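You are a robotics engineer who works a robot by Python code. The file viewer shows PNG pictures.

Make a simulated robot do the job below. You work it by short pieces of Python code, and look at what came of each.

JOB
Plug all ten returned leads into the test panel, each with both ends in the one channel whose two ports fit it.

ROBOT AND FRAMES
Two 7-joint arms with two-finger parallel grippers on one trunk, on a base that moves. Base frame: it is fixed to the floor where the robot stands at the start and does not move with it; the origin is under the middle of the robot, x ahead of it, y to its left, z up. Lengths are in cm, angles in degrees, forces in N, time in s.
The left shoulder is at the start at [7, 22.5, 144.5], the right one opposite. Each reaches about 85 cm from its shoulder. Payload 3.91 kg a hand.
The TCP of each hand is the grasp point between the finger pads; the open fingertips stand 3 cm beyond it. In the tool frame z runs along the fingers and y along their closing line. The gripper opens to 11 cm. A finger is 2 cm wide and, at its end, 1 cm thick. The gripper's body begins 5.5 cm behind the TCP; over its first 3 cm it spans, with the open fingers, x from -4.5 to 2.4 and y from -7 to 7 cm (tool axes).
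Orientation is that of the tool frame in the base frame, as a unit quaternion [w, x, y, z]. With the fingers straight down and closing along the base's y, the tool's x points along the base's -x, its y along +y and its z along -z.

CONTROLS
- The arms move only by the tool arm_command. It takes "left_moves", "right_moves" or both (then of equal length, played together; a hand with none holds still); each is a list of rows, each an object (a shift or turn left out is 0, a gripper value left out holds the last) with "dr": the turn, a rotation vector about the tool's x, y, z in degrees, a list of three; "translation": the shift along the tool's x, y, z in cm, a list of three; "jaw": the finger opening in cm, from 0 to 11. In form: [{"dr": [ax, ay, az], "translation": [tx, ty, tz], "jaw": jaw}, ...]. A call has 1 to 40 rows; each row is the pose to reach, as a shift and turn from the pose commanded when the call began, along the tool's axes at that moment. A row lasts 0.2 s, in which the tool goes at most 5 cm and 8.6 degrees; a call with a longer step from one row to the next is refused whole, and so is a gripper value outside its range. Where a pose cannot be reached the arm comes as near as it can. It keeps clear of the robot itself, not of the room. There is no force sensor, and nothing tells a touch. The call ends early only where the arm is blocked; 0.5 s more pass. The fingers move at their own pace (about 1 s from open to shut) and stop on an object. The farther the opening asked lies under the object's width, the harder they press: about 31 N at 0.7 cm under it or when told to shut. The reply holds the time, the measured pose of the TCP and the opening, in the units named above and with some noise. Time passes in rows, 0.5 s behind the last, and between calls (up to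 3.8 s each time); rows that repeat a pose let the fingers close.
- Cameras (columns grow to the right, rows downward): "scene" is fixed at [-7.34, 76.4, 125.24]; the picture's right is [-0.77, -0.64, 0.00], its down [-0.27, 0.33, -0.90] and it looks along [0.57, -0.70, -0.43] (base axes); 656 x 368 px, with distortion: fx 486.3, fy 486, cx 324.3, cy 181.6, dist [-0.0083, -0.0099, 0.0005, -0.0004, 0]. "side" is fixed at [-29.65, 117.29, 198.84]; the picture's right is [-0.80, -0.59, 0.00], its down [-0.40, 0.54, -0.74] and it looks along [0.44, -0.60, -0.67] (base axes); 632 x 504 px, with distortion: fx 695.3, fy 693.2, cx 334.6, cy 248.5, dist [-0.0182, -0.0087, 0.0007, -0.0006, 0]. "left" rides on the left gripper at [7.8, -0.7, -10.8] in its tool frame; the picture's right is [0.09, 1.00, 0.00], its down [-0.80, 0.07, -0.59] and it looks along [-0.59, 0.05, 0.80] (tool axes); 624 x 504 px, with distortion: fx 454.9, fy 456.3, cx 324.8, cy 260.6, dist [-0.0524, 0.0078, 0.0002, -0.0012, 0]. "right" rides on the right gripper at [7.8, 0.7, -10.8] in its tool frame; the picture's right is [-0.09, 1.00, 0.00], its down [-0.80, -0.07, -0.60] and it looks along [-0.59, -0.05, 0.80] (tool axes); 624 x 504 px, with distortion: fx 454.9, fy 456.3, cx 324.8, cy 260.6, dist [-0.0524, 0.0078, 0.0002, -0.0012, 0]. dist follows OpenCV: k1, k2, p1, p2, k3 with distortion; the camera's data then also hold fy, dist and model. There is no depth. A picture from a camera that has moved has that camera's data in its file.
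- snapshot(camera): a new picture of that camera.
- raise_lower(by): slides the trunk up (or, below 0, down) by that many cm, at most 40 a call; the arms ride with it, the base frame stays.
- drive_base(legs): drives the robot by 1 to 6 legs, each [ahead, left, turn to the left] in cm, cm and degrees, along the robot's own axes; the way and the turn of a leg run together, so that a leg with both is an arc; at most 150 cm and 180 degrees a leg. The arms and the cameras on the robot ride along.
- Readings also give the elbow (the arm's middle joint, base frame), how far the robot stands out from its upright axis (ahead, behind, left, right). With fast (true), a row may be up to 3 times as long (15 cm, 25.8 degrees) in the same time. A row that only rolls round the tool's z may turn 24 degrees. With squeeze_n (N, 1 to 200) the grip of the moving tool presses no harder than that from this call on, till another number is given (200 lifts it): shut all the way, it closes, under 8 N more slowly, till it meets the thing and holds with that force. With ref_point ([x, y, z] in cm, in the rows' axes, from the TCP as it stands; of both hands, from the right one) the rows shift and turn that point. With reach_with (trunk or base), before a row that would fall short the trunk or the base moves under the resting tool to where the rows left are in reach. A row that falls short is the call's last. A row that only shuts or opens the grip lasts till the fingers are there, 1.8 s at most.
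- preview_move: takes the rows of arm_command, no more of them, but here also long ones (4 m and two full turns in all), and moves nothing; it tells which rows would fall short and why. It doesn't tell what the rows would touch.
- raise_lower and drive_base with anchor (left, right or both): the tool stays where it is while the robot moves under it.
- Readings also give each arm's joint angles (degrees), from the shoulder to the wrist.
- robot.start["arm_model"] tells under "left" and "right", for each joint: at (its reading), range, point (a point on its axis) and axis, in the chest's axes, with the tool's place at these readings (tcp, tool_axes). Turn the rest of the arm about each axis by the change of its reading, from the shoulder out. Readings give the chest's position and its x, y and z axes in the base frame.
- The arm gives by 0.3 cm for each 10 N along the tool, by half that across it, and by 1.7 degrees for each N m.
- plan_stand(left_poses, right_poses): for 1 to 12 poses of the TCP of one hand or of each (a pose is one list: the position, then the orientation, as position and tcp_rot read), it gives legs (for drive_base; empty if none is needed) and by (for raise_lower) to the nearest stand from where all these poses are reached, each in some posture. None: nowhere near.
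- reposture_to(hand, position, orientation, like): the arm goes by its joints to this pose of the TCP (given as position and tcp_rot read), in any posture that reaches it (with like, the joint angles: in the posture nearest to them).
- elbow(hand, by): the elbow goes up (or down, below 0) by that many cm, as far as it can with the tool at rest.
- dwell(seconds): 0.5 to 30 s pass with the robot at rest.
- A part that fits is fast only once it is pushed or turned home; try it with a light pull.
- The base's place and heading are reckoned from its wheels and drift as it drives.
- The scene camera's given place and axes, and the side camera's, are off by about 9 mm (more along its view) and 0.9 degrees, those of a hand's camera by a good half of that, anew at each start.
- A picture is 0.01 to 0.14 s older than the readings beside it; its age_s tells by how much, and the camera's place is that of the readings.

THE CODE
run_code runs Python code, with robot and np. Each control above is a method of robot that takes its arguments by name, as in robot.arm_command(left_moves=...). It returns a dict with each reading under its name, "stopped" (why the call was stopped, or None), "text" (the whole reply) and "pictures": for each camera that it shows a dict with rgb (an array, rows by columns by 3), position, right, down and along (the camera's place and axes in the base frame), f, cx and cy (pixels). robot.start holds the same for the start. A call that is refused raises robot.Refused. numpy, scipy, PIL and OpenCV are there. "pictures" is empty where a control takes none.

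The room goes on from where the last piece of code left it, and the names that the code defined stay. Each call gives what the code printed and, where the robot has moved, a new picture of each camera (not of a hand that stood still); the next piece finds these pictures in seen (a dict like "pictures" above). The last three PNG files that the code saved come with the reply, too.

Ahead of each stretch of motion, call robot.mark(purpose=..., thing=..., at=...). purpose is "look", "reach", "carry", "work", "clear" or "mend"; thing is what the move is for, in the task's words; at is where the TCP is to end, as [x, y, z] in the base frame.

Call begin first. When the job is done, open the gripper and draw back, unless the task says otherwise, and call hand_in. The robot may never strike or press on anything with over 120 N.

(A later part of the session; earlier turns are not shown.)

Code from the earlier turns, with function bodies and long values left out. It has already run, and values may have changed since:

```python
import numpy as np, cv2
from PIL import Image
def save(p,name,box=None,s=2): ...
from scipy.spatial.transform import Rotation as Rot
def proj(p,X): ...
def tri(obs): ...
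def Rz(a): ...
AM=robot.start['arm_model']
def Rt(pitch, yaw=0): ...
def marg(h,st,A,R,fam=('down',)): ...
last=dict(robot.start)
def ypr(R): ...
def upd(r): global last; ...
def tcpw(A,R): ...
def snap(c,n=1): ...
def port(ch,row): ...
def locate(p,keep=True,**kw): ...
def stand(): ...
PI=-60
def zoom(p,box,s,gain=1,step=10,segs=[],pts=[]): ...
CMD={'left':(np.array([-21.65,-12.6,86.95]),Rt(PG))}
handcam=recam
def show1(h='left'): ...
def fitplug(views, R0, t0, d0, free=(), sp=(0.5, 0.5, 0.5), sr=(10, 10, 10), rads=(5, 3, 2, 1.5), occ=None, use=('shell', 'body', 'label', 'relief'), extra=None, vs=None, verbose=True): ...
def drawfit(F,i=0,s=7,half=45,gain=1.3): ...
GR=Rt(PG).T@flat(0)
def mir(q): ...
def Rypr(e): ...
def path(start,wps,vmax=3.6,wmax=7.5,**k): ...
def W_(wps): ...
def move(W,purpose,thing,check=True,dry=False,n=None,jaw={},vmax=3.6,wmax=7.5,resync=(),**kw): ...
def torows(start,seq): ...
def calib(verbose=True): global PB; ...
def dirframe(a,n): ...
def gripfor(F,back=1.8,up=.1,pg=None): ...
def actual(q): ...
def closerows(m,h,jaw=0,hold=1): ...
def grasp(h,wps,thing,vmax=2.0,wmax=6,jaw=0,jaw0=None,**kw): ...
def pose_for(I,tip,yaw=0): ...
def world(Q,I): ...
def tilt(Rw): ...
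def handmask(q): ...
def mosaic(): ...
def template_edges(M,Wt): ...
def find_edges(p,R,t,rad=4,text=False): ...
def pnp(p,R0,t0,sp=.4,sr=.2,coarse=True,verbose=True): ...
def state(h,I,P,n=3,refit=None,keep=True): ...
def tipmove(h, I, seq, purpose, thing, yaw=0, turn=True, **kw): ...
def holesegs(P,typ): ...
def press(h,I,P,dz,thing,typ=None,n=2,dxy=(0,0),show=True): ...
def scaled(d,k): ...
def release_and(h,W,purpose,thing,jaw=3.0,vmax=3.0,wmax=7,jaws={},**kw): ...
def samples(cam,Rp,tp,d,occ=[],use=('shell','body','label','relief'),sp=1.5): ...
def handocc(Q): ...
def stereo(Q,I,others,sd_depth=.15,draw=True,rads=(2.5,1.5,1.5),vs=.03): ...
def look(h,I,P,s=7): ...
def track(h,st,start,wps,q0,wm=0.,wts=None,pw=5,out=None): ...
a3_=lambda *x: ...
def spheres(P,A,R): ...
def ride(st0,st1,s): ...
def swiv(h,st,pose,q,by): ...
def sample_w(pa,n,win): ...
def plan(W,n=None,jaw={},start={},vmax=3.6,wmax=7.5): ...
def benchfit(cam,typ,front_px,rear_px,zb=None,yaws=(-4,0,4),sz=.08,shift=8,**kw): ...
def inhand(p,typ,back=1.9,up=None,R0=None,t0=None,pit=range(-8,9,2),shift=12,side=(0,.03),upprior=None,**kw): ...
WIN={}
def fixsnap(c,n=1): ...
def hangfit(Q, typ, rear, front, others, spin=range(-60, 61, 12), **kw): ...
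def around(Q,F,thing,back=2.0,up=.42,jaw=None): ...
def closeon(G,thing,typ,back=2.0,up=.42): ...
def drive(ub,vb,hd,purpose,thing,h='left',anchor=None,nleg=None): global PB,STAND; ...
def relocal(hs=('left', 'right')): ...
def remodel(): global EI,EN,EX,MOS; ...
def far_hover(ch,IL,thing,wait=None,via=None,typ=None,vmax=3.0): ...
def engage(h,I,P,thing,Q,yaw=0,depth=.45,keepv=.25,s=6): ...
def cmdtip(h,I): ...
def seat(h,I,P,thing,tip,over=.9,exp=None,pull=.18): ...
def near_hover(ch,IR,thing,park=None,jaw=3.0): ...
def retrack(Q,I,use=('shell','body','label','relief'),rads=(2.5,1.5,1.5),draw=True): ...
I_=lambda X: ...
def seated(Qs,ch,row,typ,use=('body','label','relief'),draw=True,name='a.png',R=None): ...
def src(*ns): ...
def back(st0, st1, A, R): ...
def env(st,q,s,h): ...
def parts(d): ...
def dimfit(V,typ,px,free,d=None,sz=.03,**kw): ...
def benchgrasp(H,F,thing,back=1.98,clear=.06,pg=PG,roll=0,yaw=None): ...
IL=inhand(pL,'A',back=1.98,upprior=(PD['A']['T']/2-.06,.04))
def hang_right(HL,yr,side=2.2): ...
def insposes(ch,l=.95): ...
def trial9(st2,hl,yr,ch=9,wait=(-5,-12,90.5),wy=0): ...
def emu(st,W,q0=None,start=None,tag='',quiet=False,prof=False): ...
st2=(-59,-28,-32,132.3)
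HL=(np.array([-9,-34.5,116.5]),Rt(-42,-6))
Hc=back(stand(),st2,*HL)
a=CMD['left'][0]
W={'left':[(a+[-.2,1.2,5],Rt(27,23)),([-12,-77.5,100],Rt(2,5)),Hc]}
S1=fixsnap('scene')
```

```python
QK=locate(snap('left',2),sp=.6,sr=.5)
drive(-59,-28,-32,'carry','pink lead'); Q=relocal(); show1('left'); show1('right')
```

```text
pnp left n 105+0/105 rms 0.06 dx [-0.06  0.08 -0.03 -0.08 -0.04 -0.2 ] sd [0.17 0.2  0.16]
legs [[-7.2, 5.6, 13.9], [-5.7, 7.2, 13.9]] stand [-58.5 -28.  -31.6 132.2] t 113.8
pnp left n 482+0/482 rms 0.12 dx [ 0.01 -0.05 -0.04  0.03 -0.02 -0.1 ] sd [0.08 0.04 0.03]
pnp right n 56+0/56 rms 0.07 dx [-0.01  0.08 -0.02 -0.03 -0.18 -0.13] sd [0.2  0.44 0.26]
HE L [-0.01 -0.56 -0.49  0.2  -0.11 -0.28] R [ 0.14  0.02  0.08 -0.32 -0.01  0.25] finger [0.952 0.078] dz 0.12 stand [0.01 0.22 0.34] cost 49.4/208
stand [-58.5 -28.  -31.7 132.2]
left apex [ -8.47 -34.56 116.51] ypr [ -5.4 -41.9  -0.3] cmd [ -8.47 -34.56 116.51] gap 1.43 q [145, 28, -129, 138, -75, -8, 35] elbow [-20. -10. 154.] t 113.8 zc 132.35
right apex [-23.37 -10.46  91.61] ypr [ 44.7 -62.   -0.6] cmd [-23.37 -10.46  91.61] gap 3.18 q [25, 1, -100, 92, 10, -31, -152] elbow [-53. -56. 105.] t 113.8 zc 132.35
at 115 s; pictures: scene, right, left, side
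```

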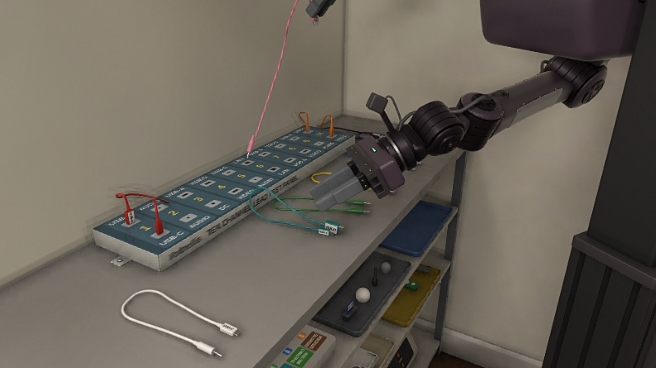

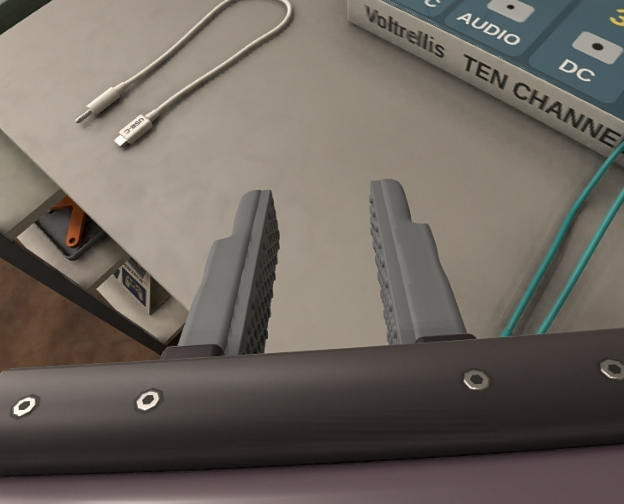

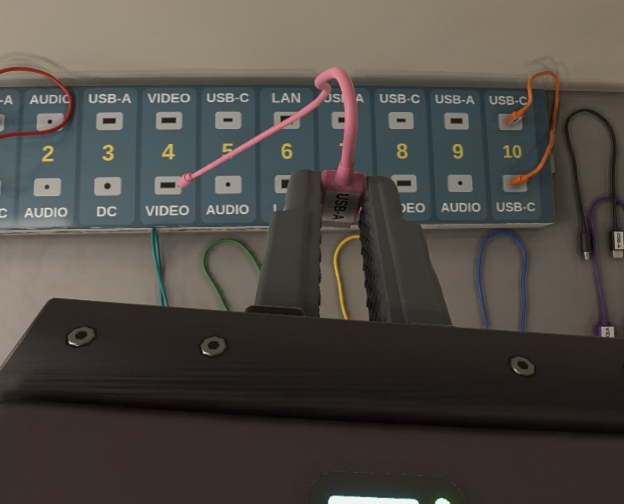

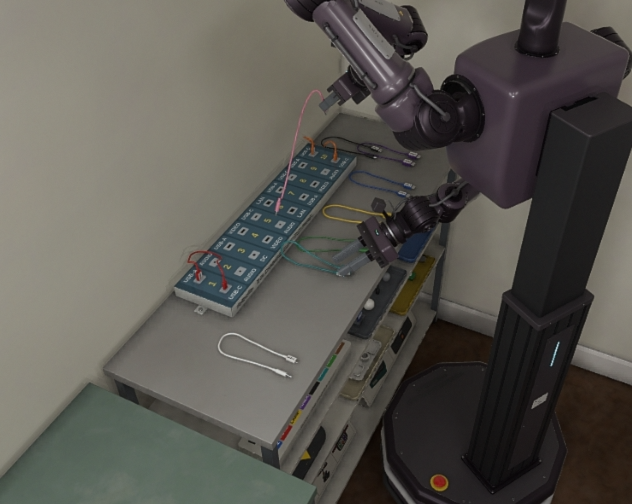

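```python
L=[robot.snapshot(camera='scene') for i in range(6)]
print([l.get('t') for l in L])
Image.fromarray(np.hstack([l['pictures']['scene']['rgb'][0:220,230:370] for l in L])).resize((1260,330)).save('a.png')
```

```text
[None, None, None, None, None, None]
at 119 s; pictures: a.png
```

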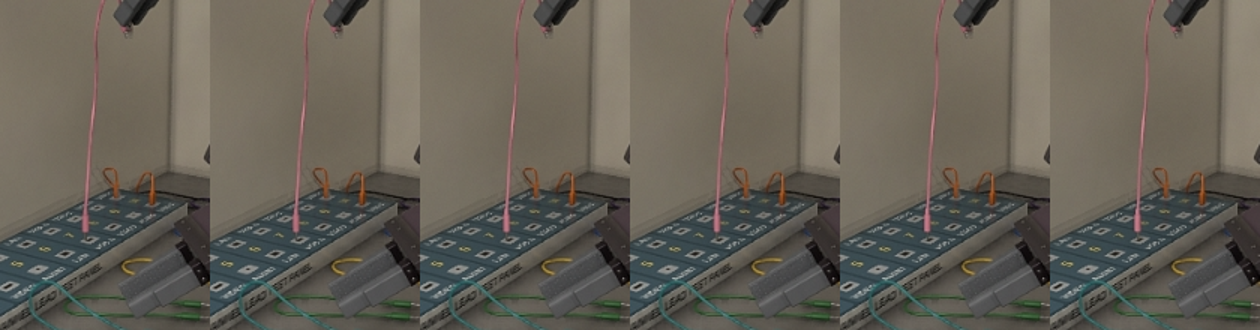

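```python
S1=fixsnap('scene',2); S2=fixsnap('side',2); QL=locate(snap('left',2))
Image.fromarray(np.hstack([zoom(S1,(260,110,320,180),8,1.3),zoom(S2,(270,165,330,235),8,1.3)])).save('a.png'); Image.fromarray(zoom(QL,(250,40,420,260),4,1.3,20)).save('b.png')
```

```text
pnp left n 522+0/522 rms 0.13 dx [ 0.06  0.07 -0.04  0.02 -0.02 -0.  ] sd [0.07 0.04 0.03]
at 120 s; pictures: a.png, b.png
```

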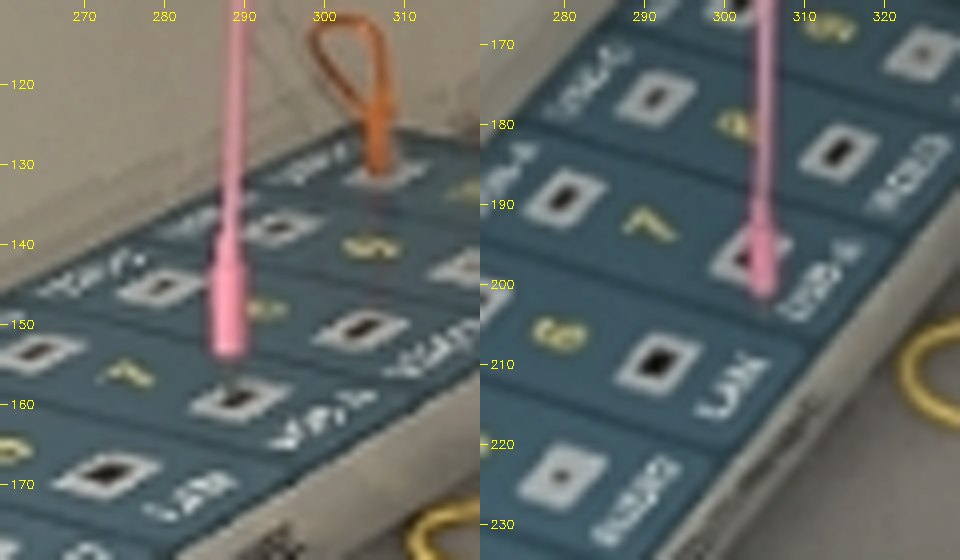

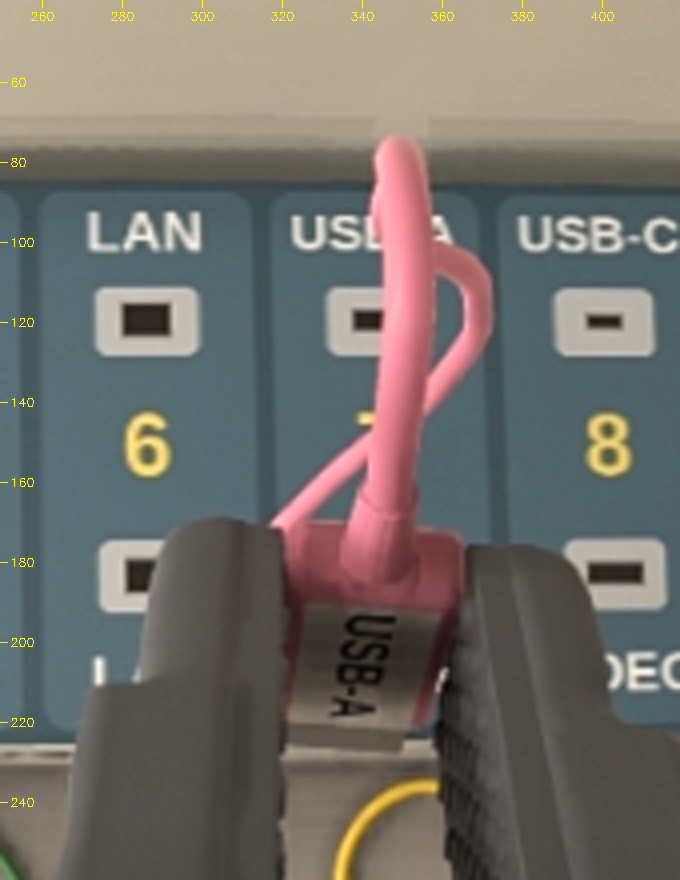

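```python
c,e=tri([(S1,(288,148)),(S2,(304.6,197))]); print(c,e,c-CMD['left'][0])
yr=20; G=c+[0,0,.8]+Rz(yr)@[.42,0,0]; hv=(G+Rz(yr)@[-5,0,1.8],Rt(-59,yr))
W={'right':[((CMD['right'][0]+hv[0])/2+[-3,-1,.5],Rt(-60,30)),hv]}; emu(stand(),W)
move(W,'reach','pink lead',vmax=3.4,jaw={'right':2.6})
QR=locate(snap('right',3)); S1=fixsnap('scene',2); u=proj(QR,[c+[0,0,1.2],c-[0,0,1.2]]); print(u)
m=u.mean(0).astype(int); Image.fromarray(zoom(QR,(m[0]-60,m[1]-60,m[0]+60,m[1]+60),6,1.2,20,pts=u)).save('a.png')
```

```text
[ -3.937 -32.192  88.736] [array([-0.1,  0. ]), array([ 0., -0.])] [  4.53    2.366 -27.772]
 | r err 0.0 m 21 v>-71.6 u<-7.3 q[36, 14, -85, 89, 3, -32, -134] elb[-52, -64, 109] | apart 9.8 at 1.00
right apex [ -8.22 -33.63  91.48] ypr [ 19.9 -59.    0.1] cmd [ -8.24 -33.76  91.34] gap 2.6 q [33, 13, -82, 90, 3, -33, -138] elbow [-54. -64. 108.] t 122.5 zc 132.5
pnp right n 428+440/868 rms 0.20 dx [ 0.03  0.05 -0.07  0.06 -0.    0.15] sd [0.01 0.01 0.01]
[[321.279 109.189]
 [325.833 145.579]]
at 123 s; pictures: scene, right, side, a.png
```

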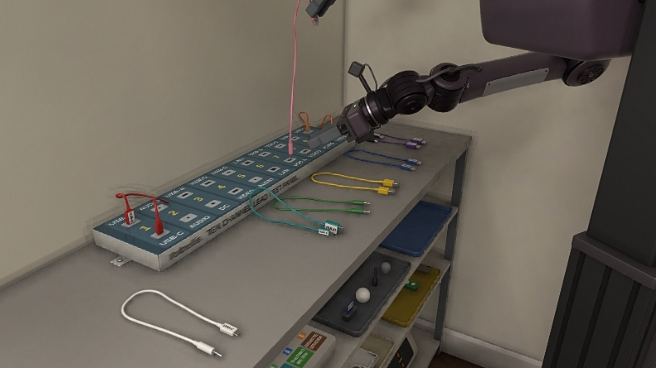

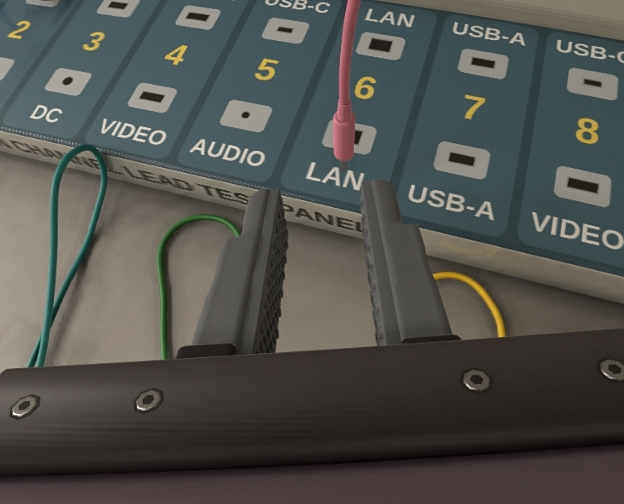

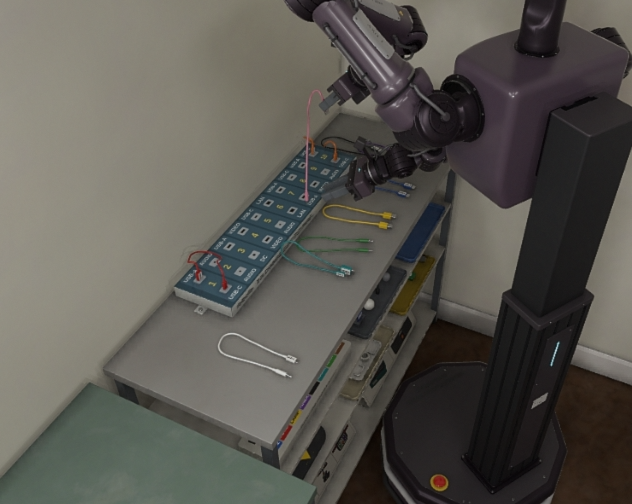

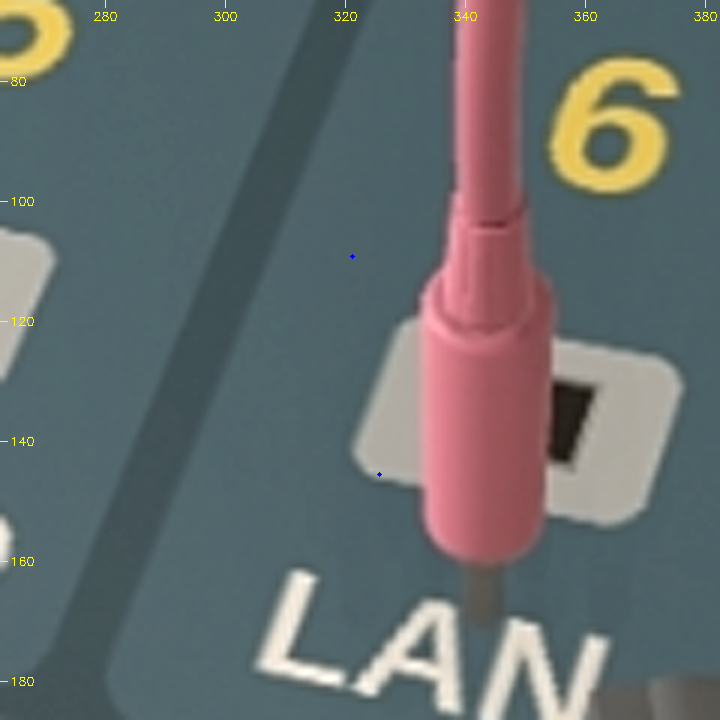

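```python
QR=locate(snap('right',3)); S1=fixsnap('scene',2); S2=fixsnap('side',2)
Image.fromarray(np.hstack([zoom(QR,(290,90,390,190),6,1.2,20),zoom(S1,(270,125,310,175),12,1.3)])).save('a.png')
```

```text
pnp right n 427+439/866 rms 0.20 dx [ 0.03  0.05 -0.07  0.06 -0.    0.15] sd [0.01 0.01 0.01]
at 123 s; pictures: a.png
```

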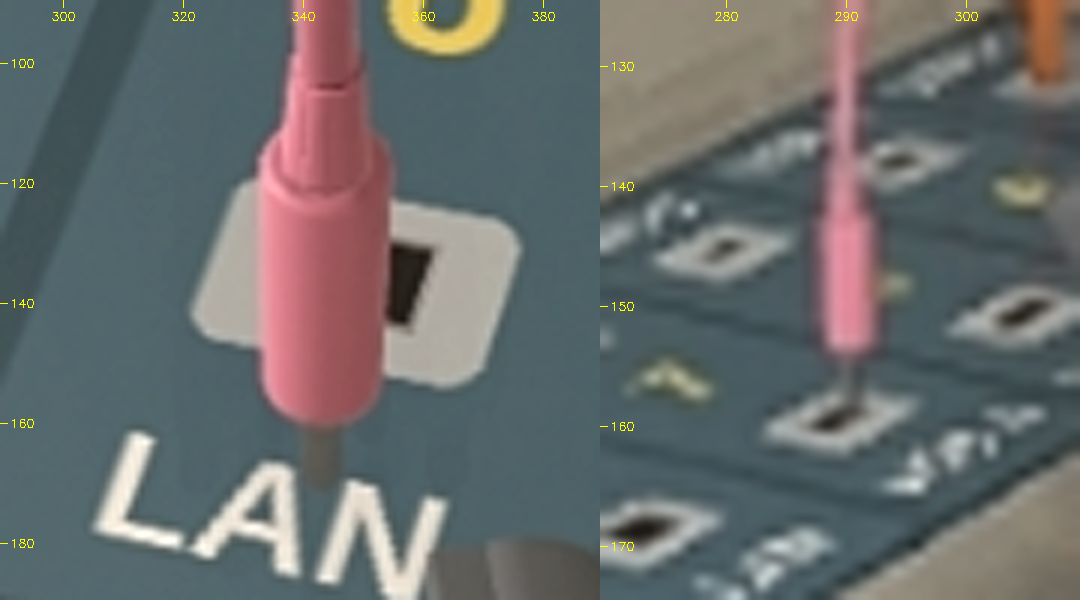

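```python
F=hangfit(QR,'AU',(343.7,116),(343,154),[(S1,(290,148))])
print(F['R'].round(3))
```

```text
fit n 123 chi 0.59 dx [-0.08  0.   -0.02  2.97  4.48  0.28] sd [0.1  0.08 0.08 9.06 1.24 0.49] {}
tri [ -3.87 -33.04  88.46] [array([0. , 0.2]), array([-0., -0.])] coarse 0.118 front [ -4.01 -33.02  87.35] grip ypr [ 11.2 -58.2   5.6]
[[-0.042  0.275 -0.961]
 [ 0.041 -0.96  -0.277]
 [-0.998 -0.051  0.029]]
at 123 s; pictures: a.png
```

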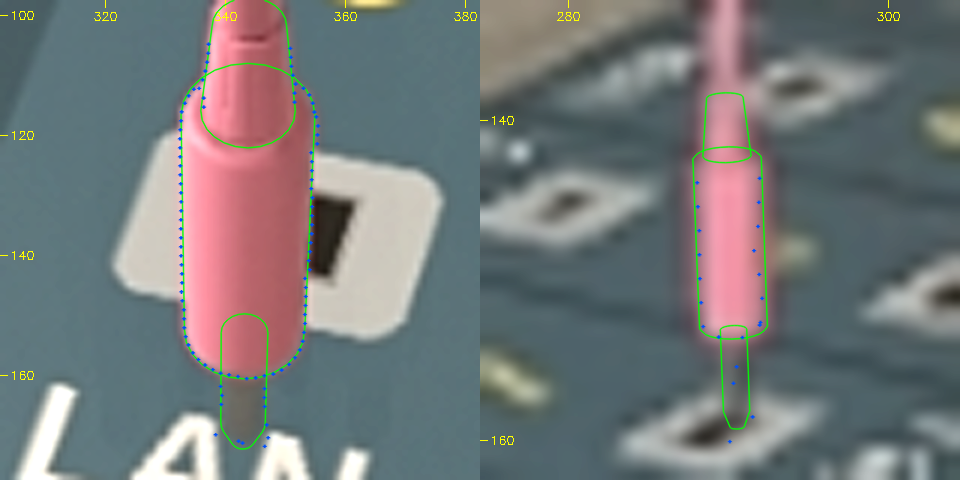

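```python
F['R']=dirframe(F['R'][:,0],Rz(18)@[-1,0,0])
Q2,G=around(QR,F,'pink lead',back=2.0,up=.6)
S1=fixsnap('scene',3); G2=fitplug([dict(Q2,hands=[handocc(Q2)]),dict(S1,hands=[handocc(Q2)])],G['R'],G['t'],G['d'],vs=.05,sp=(.15,.15,.15),sr=(1,2,2),rads=(2,1.5))
A2,R2=actual(Q2); print(GR.T@(R2.T@(G2['ts'][0]-A2)),np.degrees(Rot.from_matrix(GR.T@R2.T@G2['R']).as_rotvec()))
```

```text
right apex [ -3.45 -32.87  89.39] ypr [ 13.6 -58.3   5.1] cmd [ -3.35 -32.92  89.33] gap 2.6 q [35, 4, -80, 75, 1, -28, -135] elbow [-50. -60. 108.] t 123.9 zc 132.5
fit n 107 chi 0.85 dx [ 0.03  0.02  0.03  0.17 -0.72  0.98] sd [0.07 0.01 0.04 3.6  0.59 0.23] {}
moved [ 0.04 -0.01 -0.  ] in tool front/side/up [1.94 0.05 0.64] rot [ 0.2 -0.7  0.8]
fit n 111 chi 0.85 dx [ 0.05 -0.   -0.02  0.03 -0.31  0.08] sd [0.09 0.05 0.06 0.99 0.62 0.23] {}
[1.991 0.054 0.619] [ 0.185 -1.042  0.834]
at 124 s; pictures: scene, right, side, a.png
```

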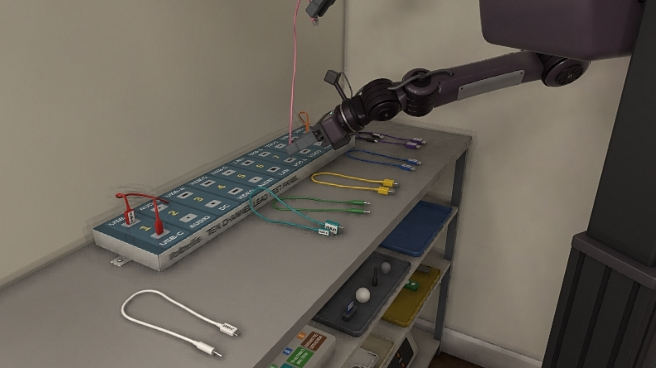

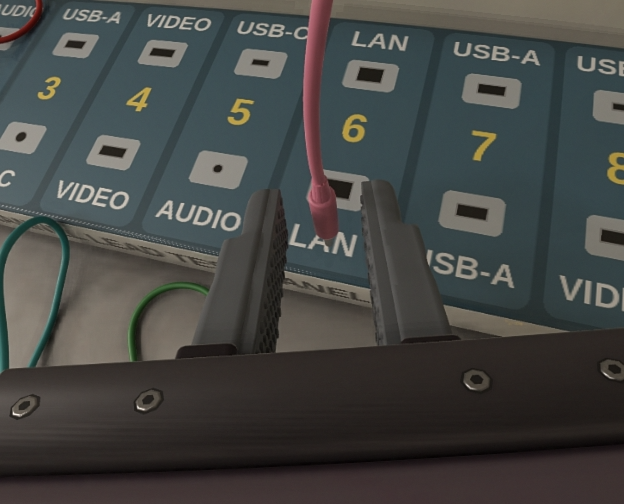

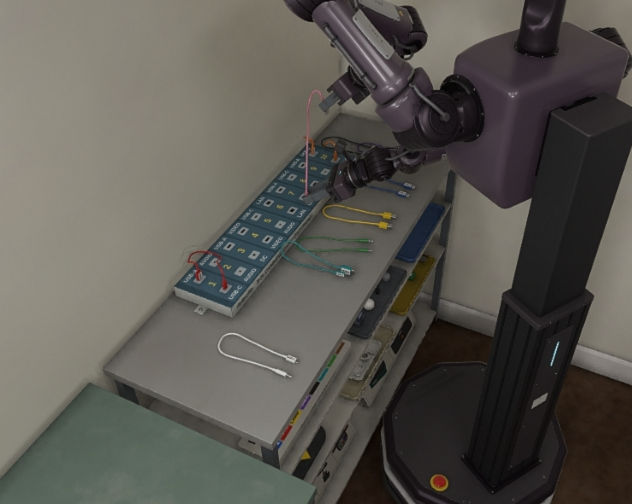

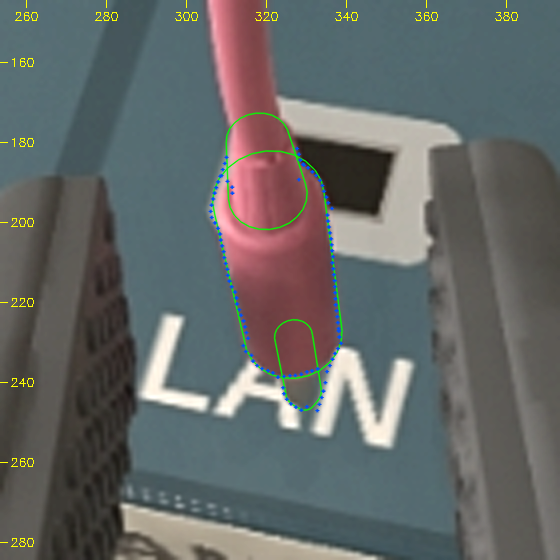

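```python
def shut(h,thing,jaw=0):
    robot.mark(purpose='reach',thing=thing,at=tcpw(*CMD[h])); r=upd(robot.arm_command(**{h+'_moves':[{'translation':[0,0,0],'dr':[0,0,0],'jaw':jaw}]})); show1(h)
def closeon(G,thing,typ,back=2.0,up=.42,h='right'):
    R=CMD[h][1]; A=G['t']-G['R']@np.array([back,0,up])
    if np.linalg.norm(A-CMD[h][0])>.2: grasp(h,[(A,R)],thing)
    else: shut(h,thing)
    p=snap(h,3); Q=locate(p,verbose=False) or handcam(p); A2,R2=actual(Q); e=GR.T@(R2.T@(G['t']-A2)); print('expected',e.round(2))
    pe=np.degrees(Rot.from_matrix(GR.T@R2.T@G['R']).as_rotvec())[1]; print('expected pitch %.1f'%pe)
    I=inhand(p,typ,back=e[0],up=e[2],pit=(-4,-2,0,2,4),shift=7,upprior=(e[2],.07)); Image.fromarray(drawfit(I,0,6,40,1.6)).save('a.png'); CMD[h]=(A2,R2); return I,Q
G2['t']=G2['ts'][0]
IR,QR=closeon(G2,'pink lead','AU',back=2.0,up=.6)
```

```text
right apex [ -3.49 -32.9   89.39] ypr [ 13.4 -58.2   5.2] cmd [ -3.29 -32.86  89.28] gap 0.77 q [35, 4, -80, 75, 0, -28, -135] elbow [-50. -60. 108.] t 124.7 zc 132.5
expected [2.   0.05 0.56]
expected pitch -1.0
fit n 39 chi 0.72 dx [0.02 0.03 0.   0.02 0.69 0.26] sd [0.1  0.01 0.05 1.   0.56 0.32] {}
in hand: front/side/up [ 1.993 -0.004  0.536] rot [0.02 0.69 0.26] tip [3.353 0.002 0.519] coarse 0.110 (0, 0, 0)
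at 125 s; pictures: scene, right, side, a.png
```

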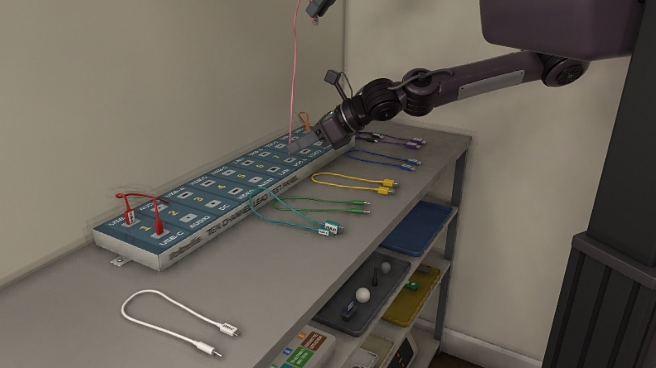

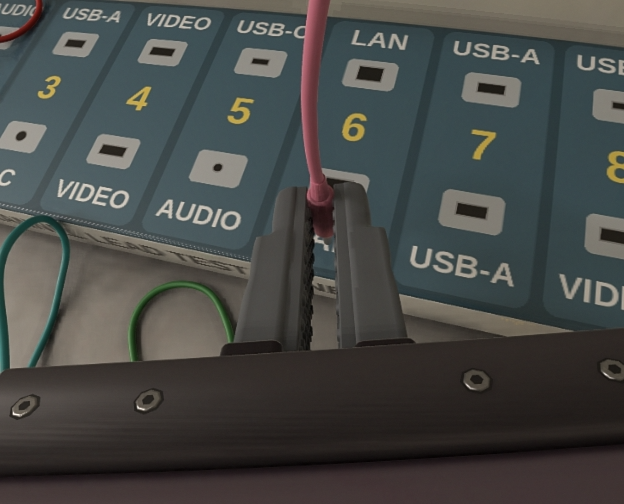

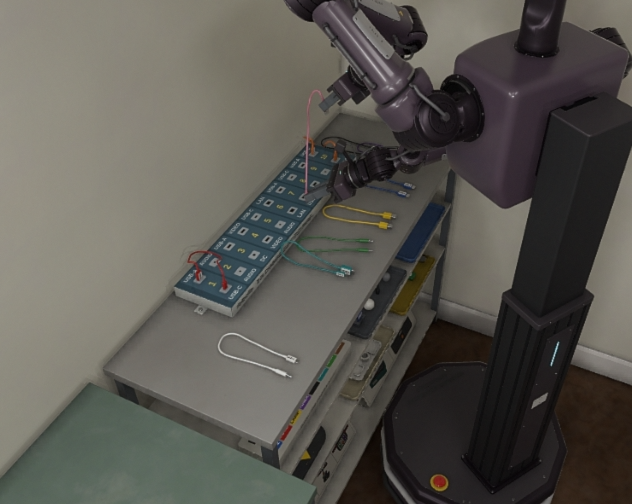

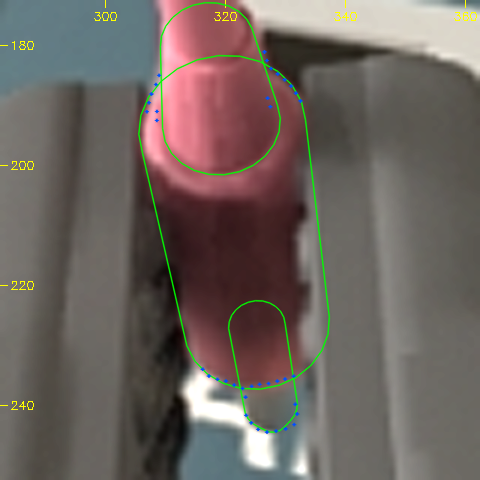

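```python
def far_hover(ch,IL,thing,wait=None,via=None,typ=None,vmax=3.0,dry=False,win=(0,.7),gap=.6):
    P=port(ch,1); v=P[1]; hv=pose_for(IL,P+[-.35,0,gap]); a0,R0=CMD['left']; y0=ypr(R0)[0]; b0,S0=CMD['right']
    wait=wait or ([-5,v-14,90.5],Rt(PI,0))
    W={'left':[(via or [-3.5,v+(a0[1]-v)*.3,104],Rt(-54,y0*.35)),(hv[0]+[-1.5,0,4],hv[1]),hv],'right':[((b0+wait[0])/2+[-2,-2,1.5],Rt(PI,(ypr(S0)[0]+ypr(wait[1])[0])/2)),wait]}
    WIN.clear(); WIN.update(right=win); emu(stand(),W)
    try: move(W,'carry',thing,vmax=vmax,dry=dry)
    finally: WIN.clear()
    if dry: return
    Q,tip=state('left',IL,P); Rw,tw,tip=world(Q,IL); Image.fromarray(drawfit(dict(views=[Q],R=Rw,ts=[tw],d=IL['d']),0,6,42,1.7)).save('a.png'); return P,Q
far_hover(9,IL,'pink lead',dry=True)
```

```text
| l err 0.0 m  5 v>-58.4 u<7.3 q[75, -7, -140, 47, -54, -41, 12] elb[-20, -32, 123] | r err 0.0 m 28 v>-79.0 u<-2.6 q[38, 32, -68, 80, -3, -18, -125] elb[-58, -72, 112] | apart 0.6 at 0.45
rows 18 every row is in reach
at 125 s; pictures: scene, side
```

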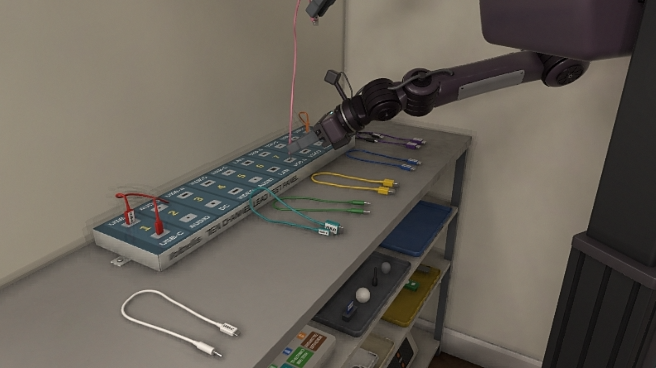

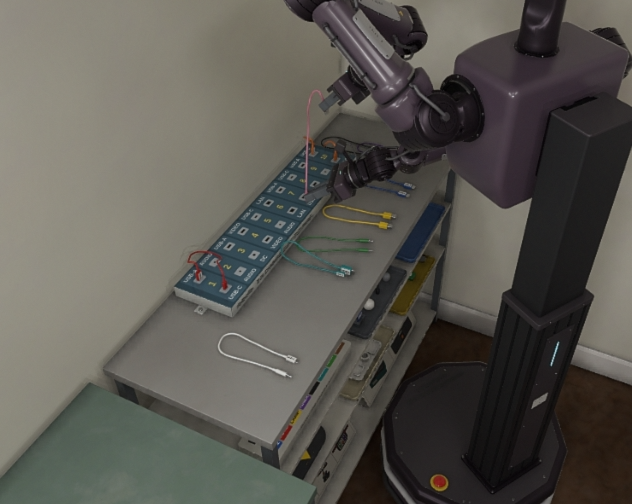

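```python
far_hover(9,IL,'pink lead',dry=True,via=[-3,-41.5,104],win=(0,.65))
P,QL=far_hover(9,IL,'pink lead',via=[-3,-41.5,104],win=(0,.65))
```

```text
| l err 0.0 m  6 v>-58.3 u<7.3 q[75, -6, -139, 47, -54, -42, 11] elb[-19, -31, 123] | r err 0.0 m 28 v>-79.0 u<-2.6 q[38, 32, -68, 80, -3, -18, -125] elb[-58, -72, 112] | apart 3.4 at 0.35
rows 19 every row is in reach
 | l err 0.0 m  6 v>-58.3 u<7.3 q[75, -6, -139, 47, -54, -42, 11] elb[-19, -31, 123] | r err 0.0 m 28 v>-79.0 u<-2.6 q[38, 32, -68, 80, -3, -18, -125] elb[-58, -72, 112] | apart 3.4 at 0.35
left apex [  7.37 -51.05  86.79] ypr [ -0.8 -59.7   0.2] cmd [  7.21 -51.2   86.85] gap 1.43 q [75, -2, -132, 51, -53, -48, 6] elbow [-18. -30. 123.] t 129.6 zc 132.51
right apex [ -5.32 -65.43  90.55] ypr [ -0.3 -60.2  -0.1] cmd [ -5.  -65.2  90.5] gap 0.77 q [36, 33, -66, 82, -3, -20, -127] elbow [-59. -72. 112.] t 129.6 zc 132.51
pnp left n 91+256/348 rms 0.25 dx [ 0.04  0.05  0.06  0.05 -0.05 -0.02] sd [0.03 0.02 0.02]
tip-port [-0.141  0.245  0.573] tilt [ 0.03 -0.01 -0.16]
at 130 s; pictures: scene, right, left, side, a.png
```

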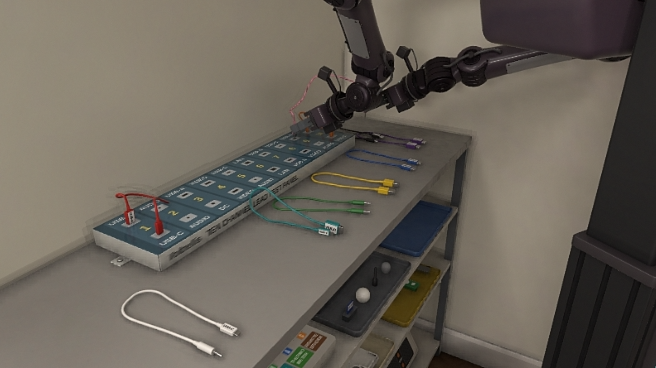

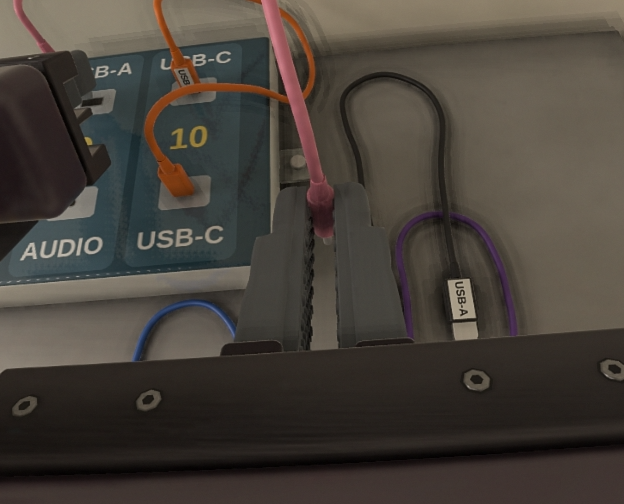

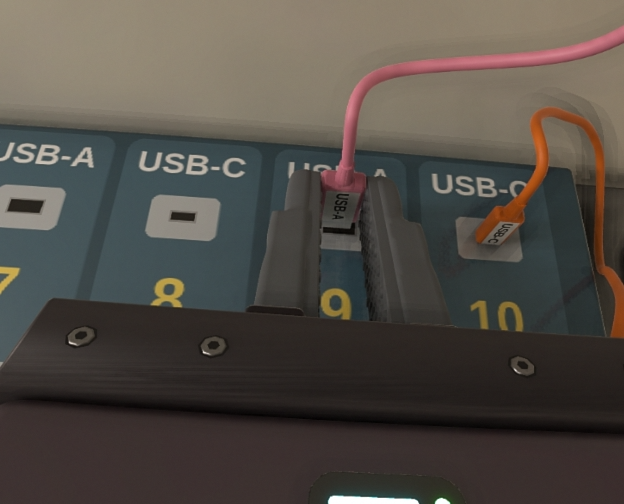

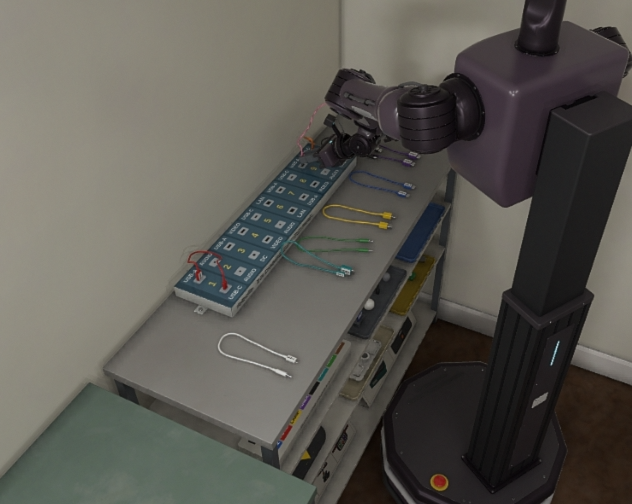

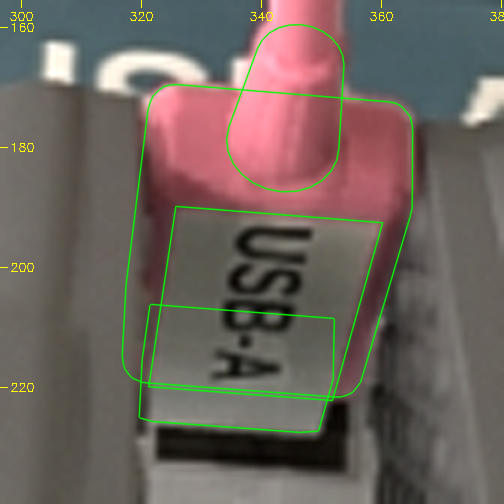

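```python
QL,tip=engage('left',IL,P,'pink lead',QL,depth=.55,keepv=.1)
```

```text
pnp left n 82+247/331 rms 0.27 dx [ 0.09  0.01  0.01  0.06  0.01 -0.  ] sd [0.03 0.02 0.02]
tip-port [ 0.004  0.018 -0.276] tilt [ 0.05 -0.46 -0.07]
commanded tip [ 0.    0.02 -0.55] short by [ 0.   -0.    0.27] gap 1.43 t 131.2
at 131 s; pictures: scene, left, side, a.png
```

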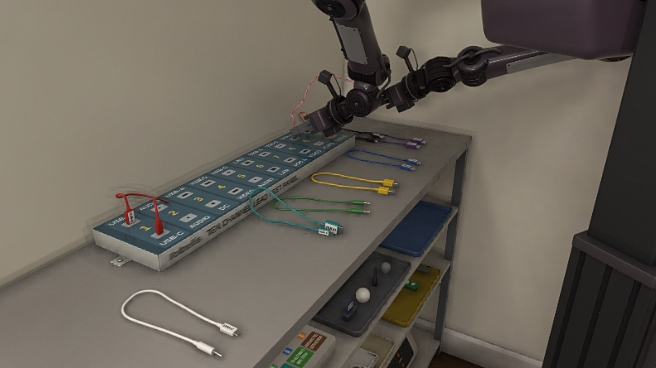

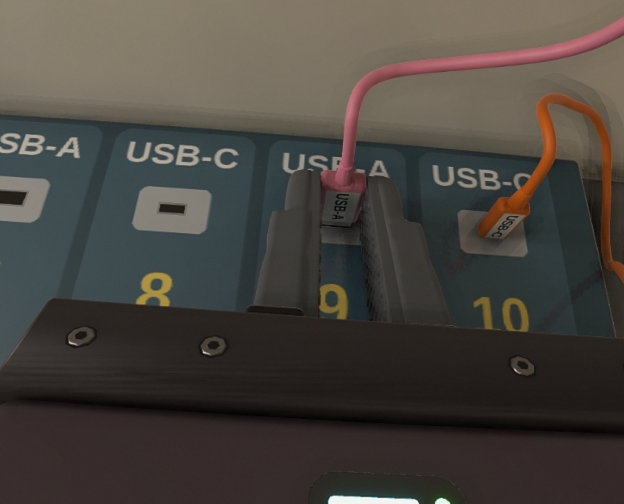

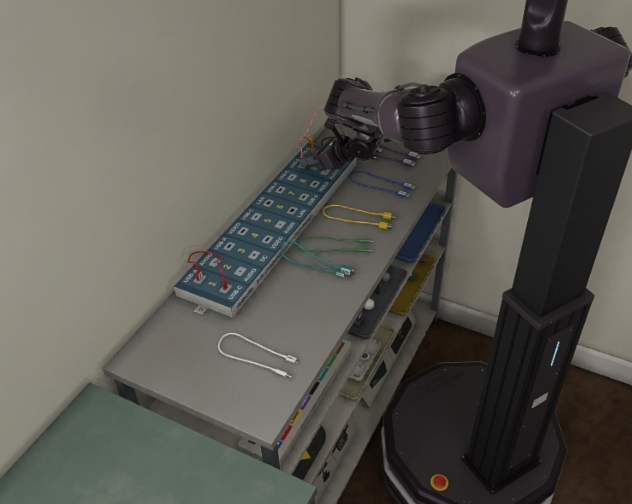

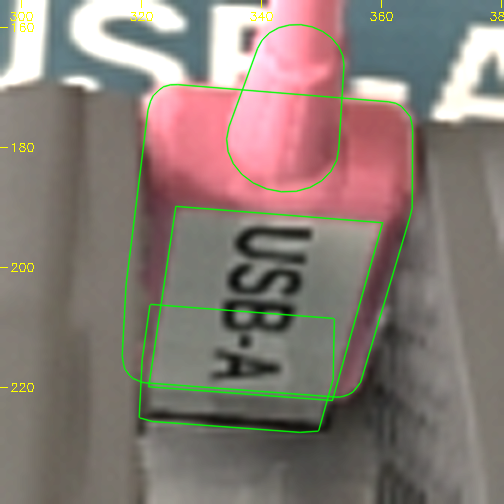

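```python
QL,tip,ok=seat('left',IL,P,'pink lead',tip)
```

```text
pnp left n 79+251/334 rms 0.27 dx [0.01 0.08 0.05 0.06 0.01 0.03] sd [0.02 0.02 0.02]
tip-port [ 0.015 -0.007 -0.852] tilt [ 0.26 -1.49  0.09]
commanded tip [ 0.    0.02 -1.75] short by [ 0.02 -0.03  0.9 ] gap 1.43 t 132.5
pnp left n 76+245/326 rms 0.27 dx [ 0.03  0.05  0.08  0.05 -0.02  0.01] sd [0.03 0.02 0.02]
tip-port [-0.001 -0.007 -0.846] tilt [ 0.28  0.01 -0.03]
commanded tip [ 0.01  0.   -0.67] short by [-0.01 -0.01 -0.17] gap 1.43 t 133.4
HOLDS body front above panel 0.10
at 133 s; pictures: scene, left, side, a.png
```

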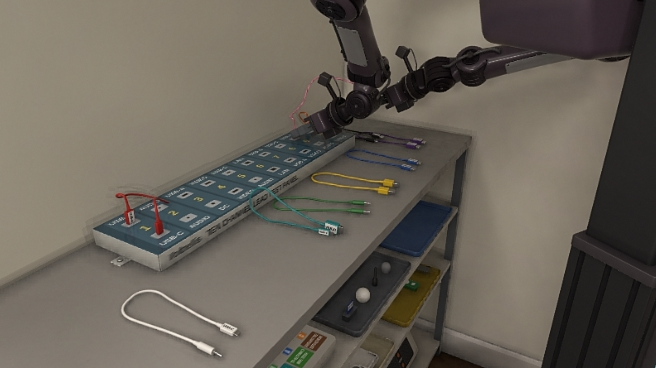

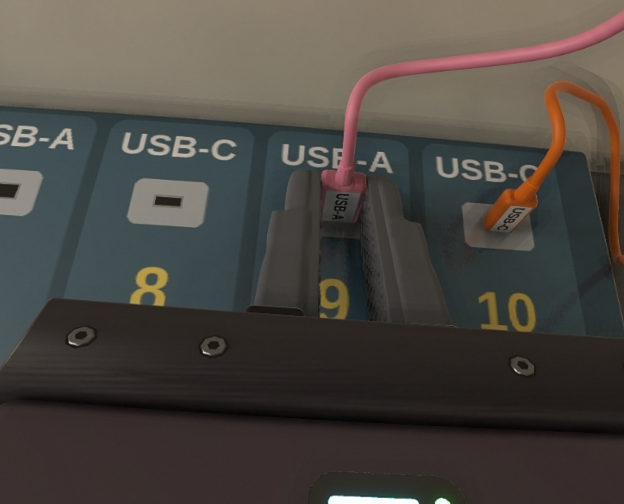

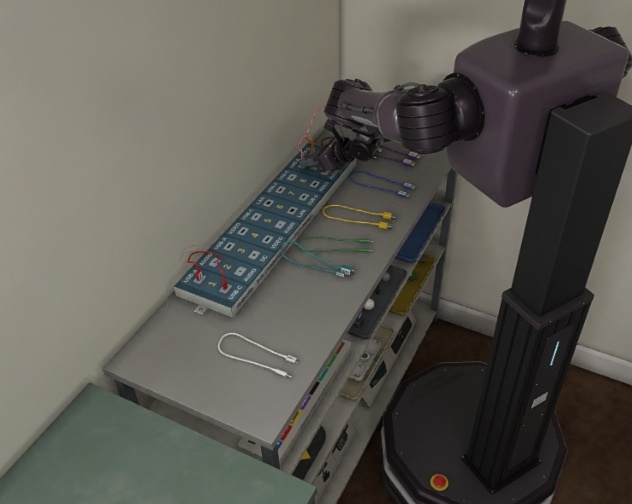

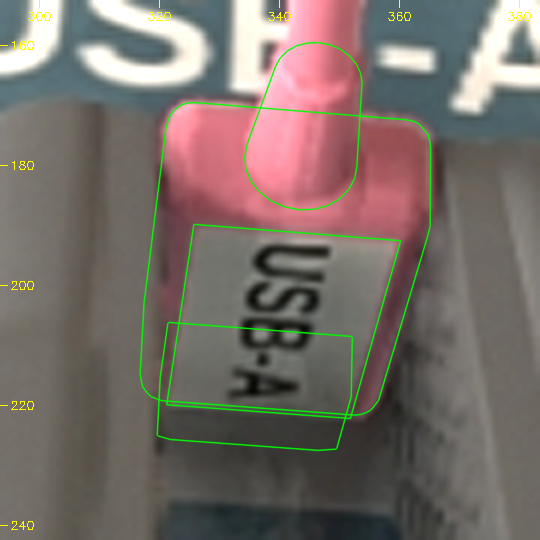

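```python
st=stand(); a0=CMD['left'][0]; v=-51.2
q,s=emu(st,{'left':[(a0+[-3,.4,1.2],Rt(PI)),([-3,v+9,91],Rt(-50,-8)),([-13,-25,95],Rt(-20,-8))]},tag='park')
q1,s1=emu(st,{'left':[([-18.3,-18.5,83.3],Rt(30,0)),([-19,-18.5,79.9],Rt(30,0))]},q,s,tag='teal')
q2,s2=emu(st,{'left':[([-19,-19,85],Rt(26,0)),([-16,-26,101],Rt(-10,-3)),([-9,-34.5,116.5],Rt(-42,-6))]},q1,s1,tag='lift')
for nm,g in (('teal',[-19,-18.5,79.9]),('blue',[-21,-59,79.9]),('yellow',[-21,-44.5,79.9]),('green',[-19.5,-32.5,79.9])):
    print(nm,[round(marg('left',st,g,Rt(30,y),('out','up'))[0]) for y in(0,)])
print(AM['left']['range'])
```

```text
park | l err 0.0 m  9 v>-56.8 u<7.1 q[91, 66, -116, 134, -71, -37, -1] elb[-15, 3, 132] | apart 3.5 at 0.00
teal | l err 0.0 m 10 v>-30.2 u<-0.5 q[73, 59, -120, 93, -59, 16, -27] elb[-14, 0, 126] | apart 29.0 at 1.00
lift | l err 0.4 m  0 v>-39.7 u<-1.4 q[140, 31, -124, 138, -80, -10, 35] elb[-18, -10, 152] | apart 27.1 at 1.00
teal [16]
blue [5]
yellow [19]
green [18]
[[-66.0, 170.0], [-23.0, 147.0], [-147.0, 147.0], [2.0, 144.0], [-84.0, 84.0], [-115.0, 115.0], [-172.0, 172.0]]
at 133 s; pictures: none, as the robot has not moved
```

```python
def near_hover(ch,IR,thing,park=None,jaw=3.0,gap=.6,win=(0,.85),dry=False):
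    P=port(ch,0); v=P[1]; hv=pose_for(IR,P+[-.3,0,gap]); a0=CMD['left'][0]; b0,S0=CMD['right']
    park=park or [([-3,v+9,91],Rt(-52,-8)),([-8,v+17,95],Rt(-35,-12))]
    W={'right':[([-4.3,v-4.2,max(90,hv[0][2]+2.3)],Rt(PI,ypr(S0)[0]/3)),hv],'left':[(a0+[-3,.4,1.2],Rt(PI))]+park}
    WIN.clear(); WIN.update(left=win,right=(.35,1)); emu(stand(),W)
    try:
        if dry: return
        release_and('left',W,'carry',thing,jaw=jaw,vmax=3.2)
    finally: WIN.clear()
    Q,tip=state('right',IR,P); Rw,tw,tip=world(Q,IR); Image.fromarray(drawfit(dict(views=[Q],R=Rw,ts=[tw],d=IR['d']),0,6,42,1.7)).save('a.png'); return P,Q
P,QR=near_hover(9,IR,'pink lead',park=[([-3,v+9,91.5],Rt(-50,-8)),([-13,-23,93],Rt(-15,-8))],win=(0,1))
```

```text
| r err 0.0 m 34 v>-78.7 u<0.3 q[36, 11, -74, 67, 7, -26, -132] elb[-51, -64, 109] | l err 0.0 m 11 v>-56.8 u<7.1 q[90, 71, -117, 132, -66, -33, -11] elb[-17, 5, 132] | apart 2.9 at 0.00
right apex [  0.33 -51.27  87.26] ypr [ -0.6 -59.2   0.2] cmd [  0.26 -51.21  87.15] gap 0.77 q [36, 11, -74, 68, 7, -26, -132] elbow [-51. -64. 109.] t 137.7 zc 132.61
left apex [-13.1  -23.26  92.88] ypr [ -8.  -15.1   0.1] cmd [-13. -23.  93.] gap 3.04 q [88, 71, -115, 132, -67, -34, -8] elbow [-17.   5. 131.] t 137.7 zc 132.61
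pnp right n 218+453/676 rms 0.20 dx [ 0.01  0.11 -0.04  0.02 -0.02 -0.03] sd [0.01 0.01 0.01]
tip-port [-0.207  0.014  0.646] tilt [-0.12  0.12 -0.39]
at 138 s; pictures: scene, right, left, side, a.png
```

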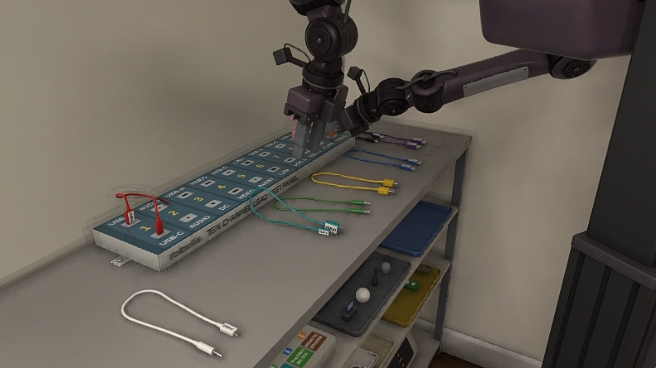

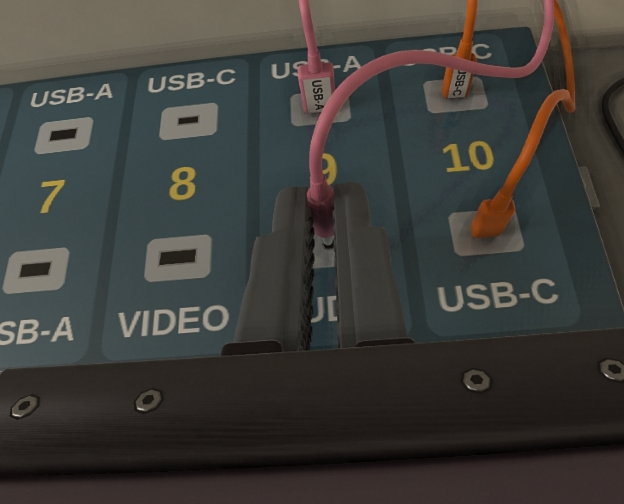

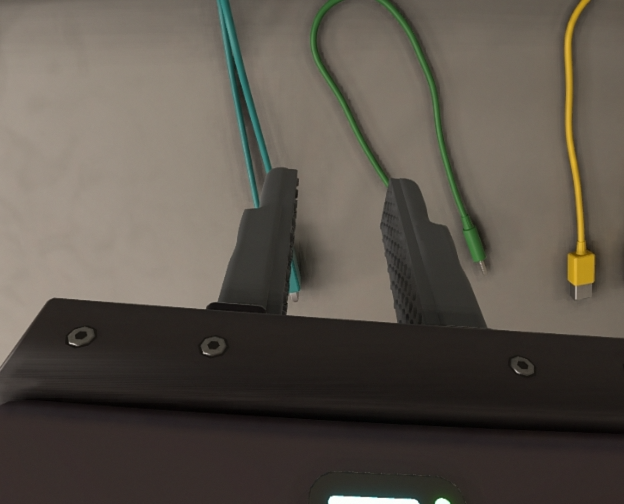

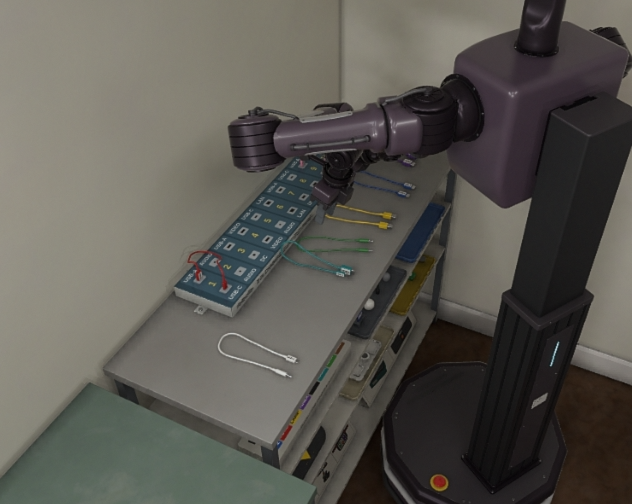

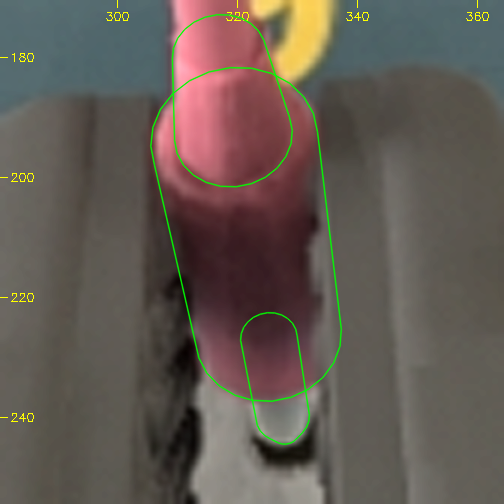

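```python
HT=handcam(snap('left',3))
QR,tip=engage('right',IR,P,'pink lead',QR,depth=.6,keepv=.1)
```

```text
pnp right n 198+504/710 rms 0.22 dx [0.07 0.05 0.06 0.08 0.02 0.17] sd [0.01 0.01 0.01]
tip-port [ 0.004  0.01  -0.377] tilt [-0.07 -0.25 -0.43]
commanded tip [ 0.   0.  -0.6] short by [0.   0.01 0.22] gap 0.77 t 140.8
at 141 s; pictures: scene, right, side, a.png
```

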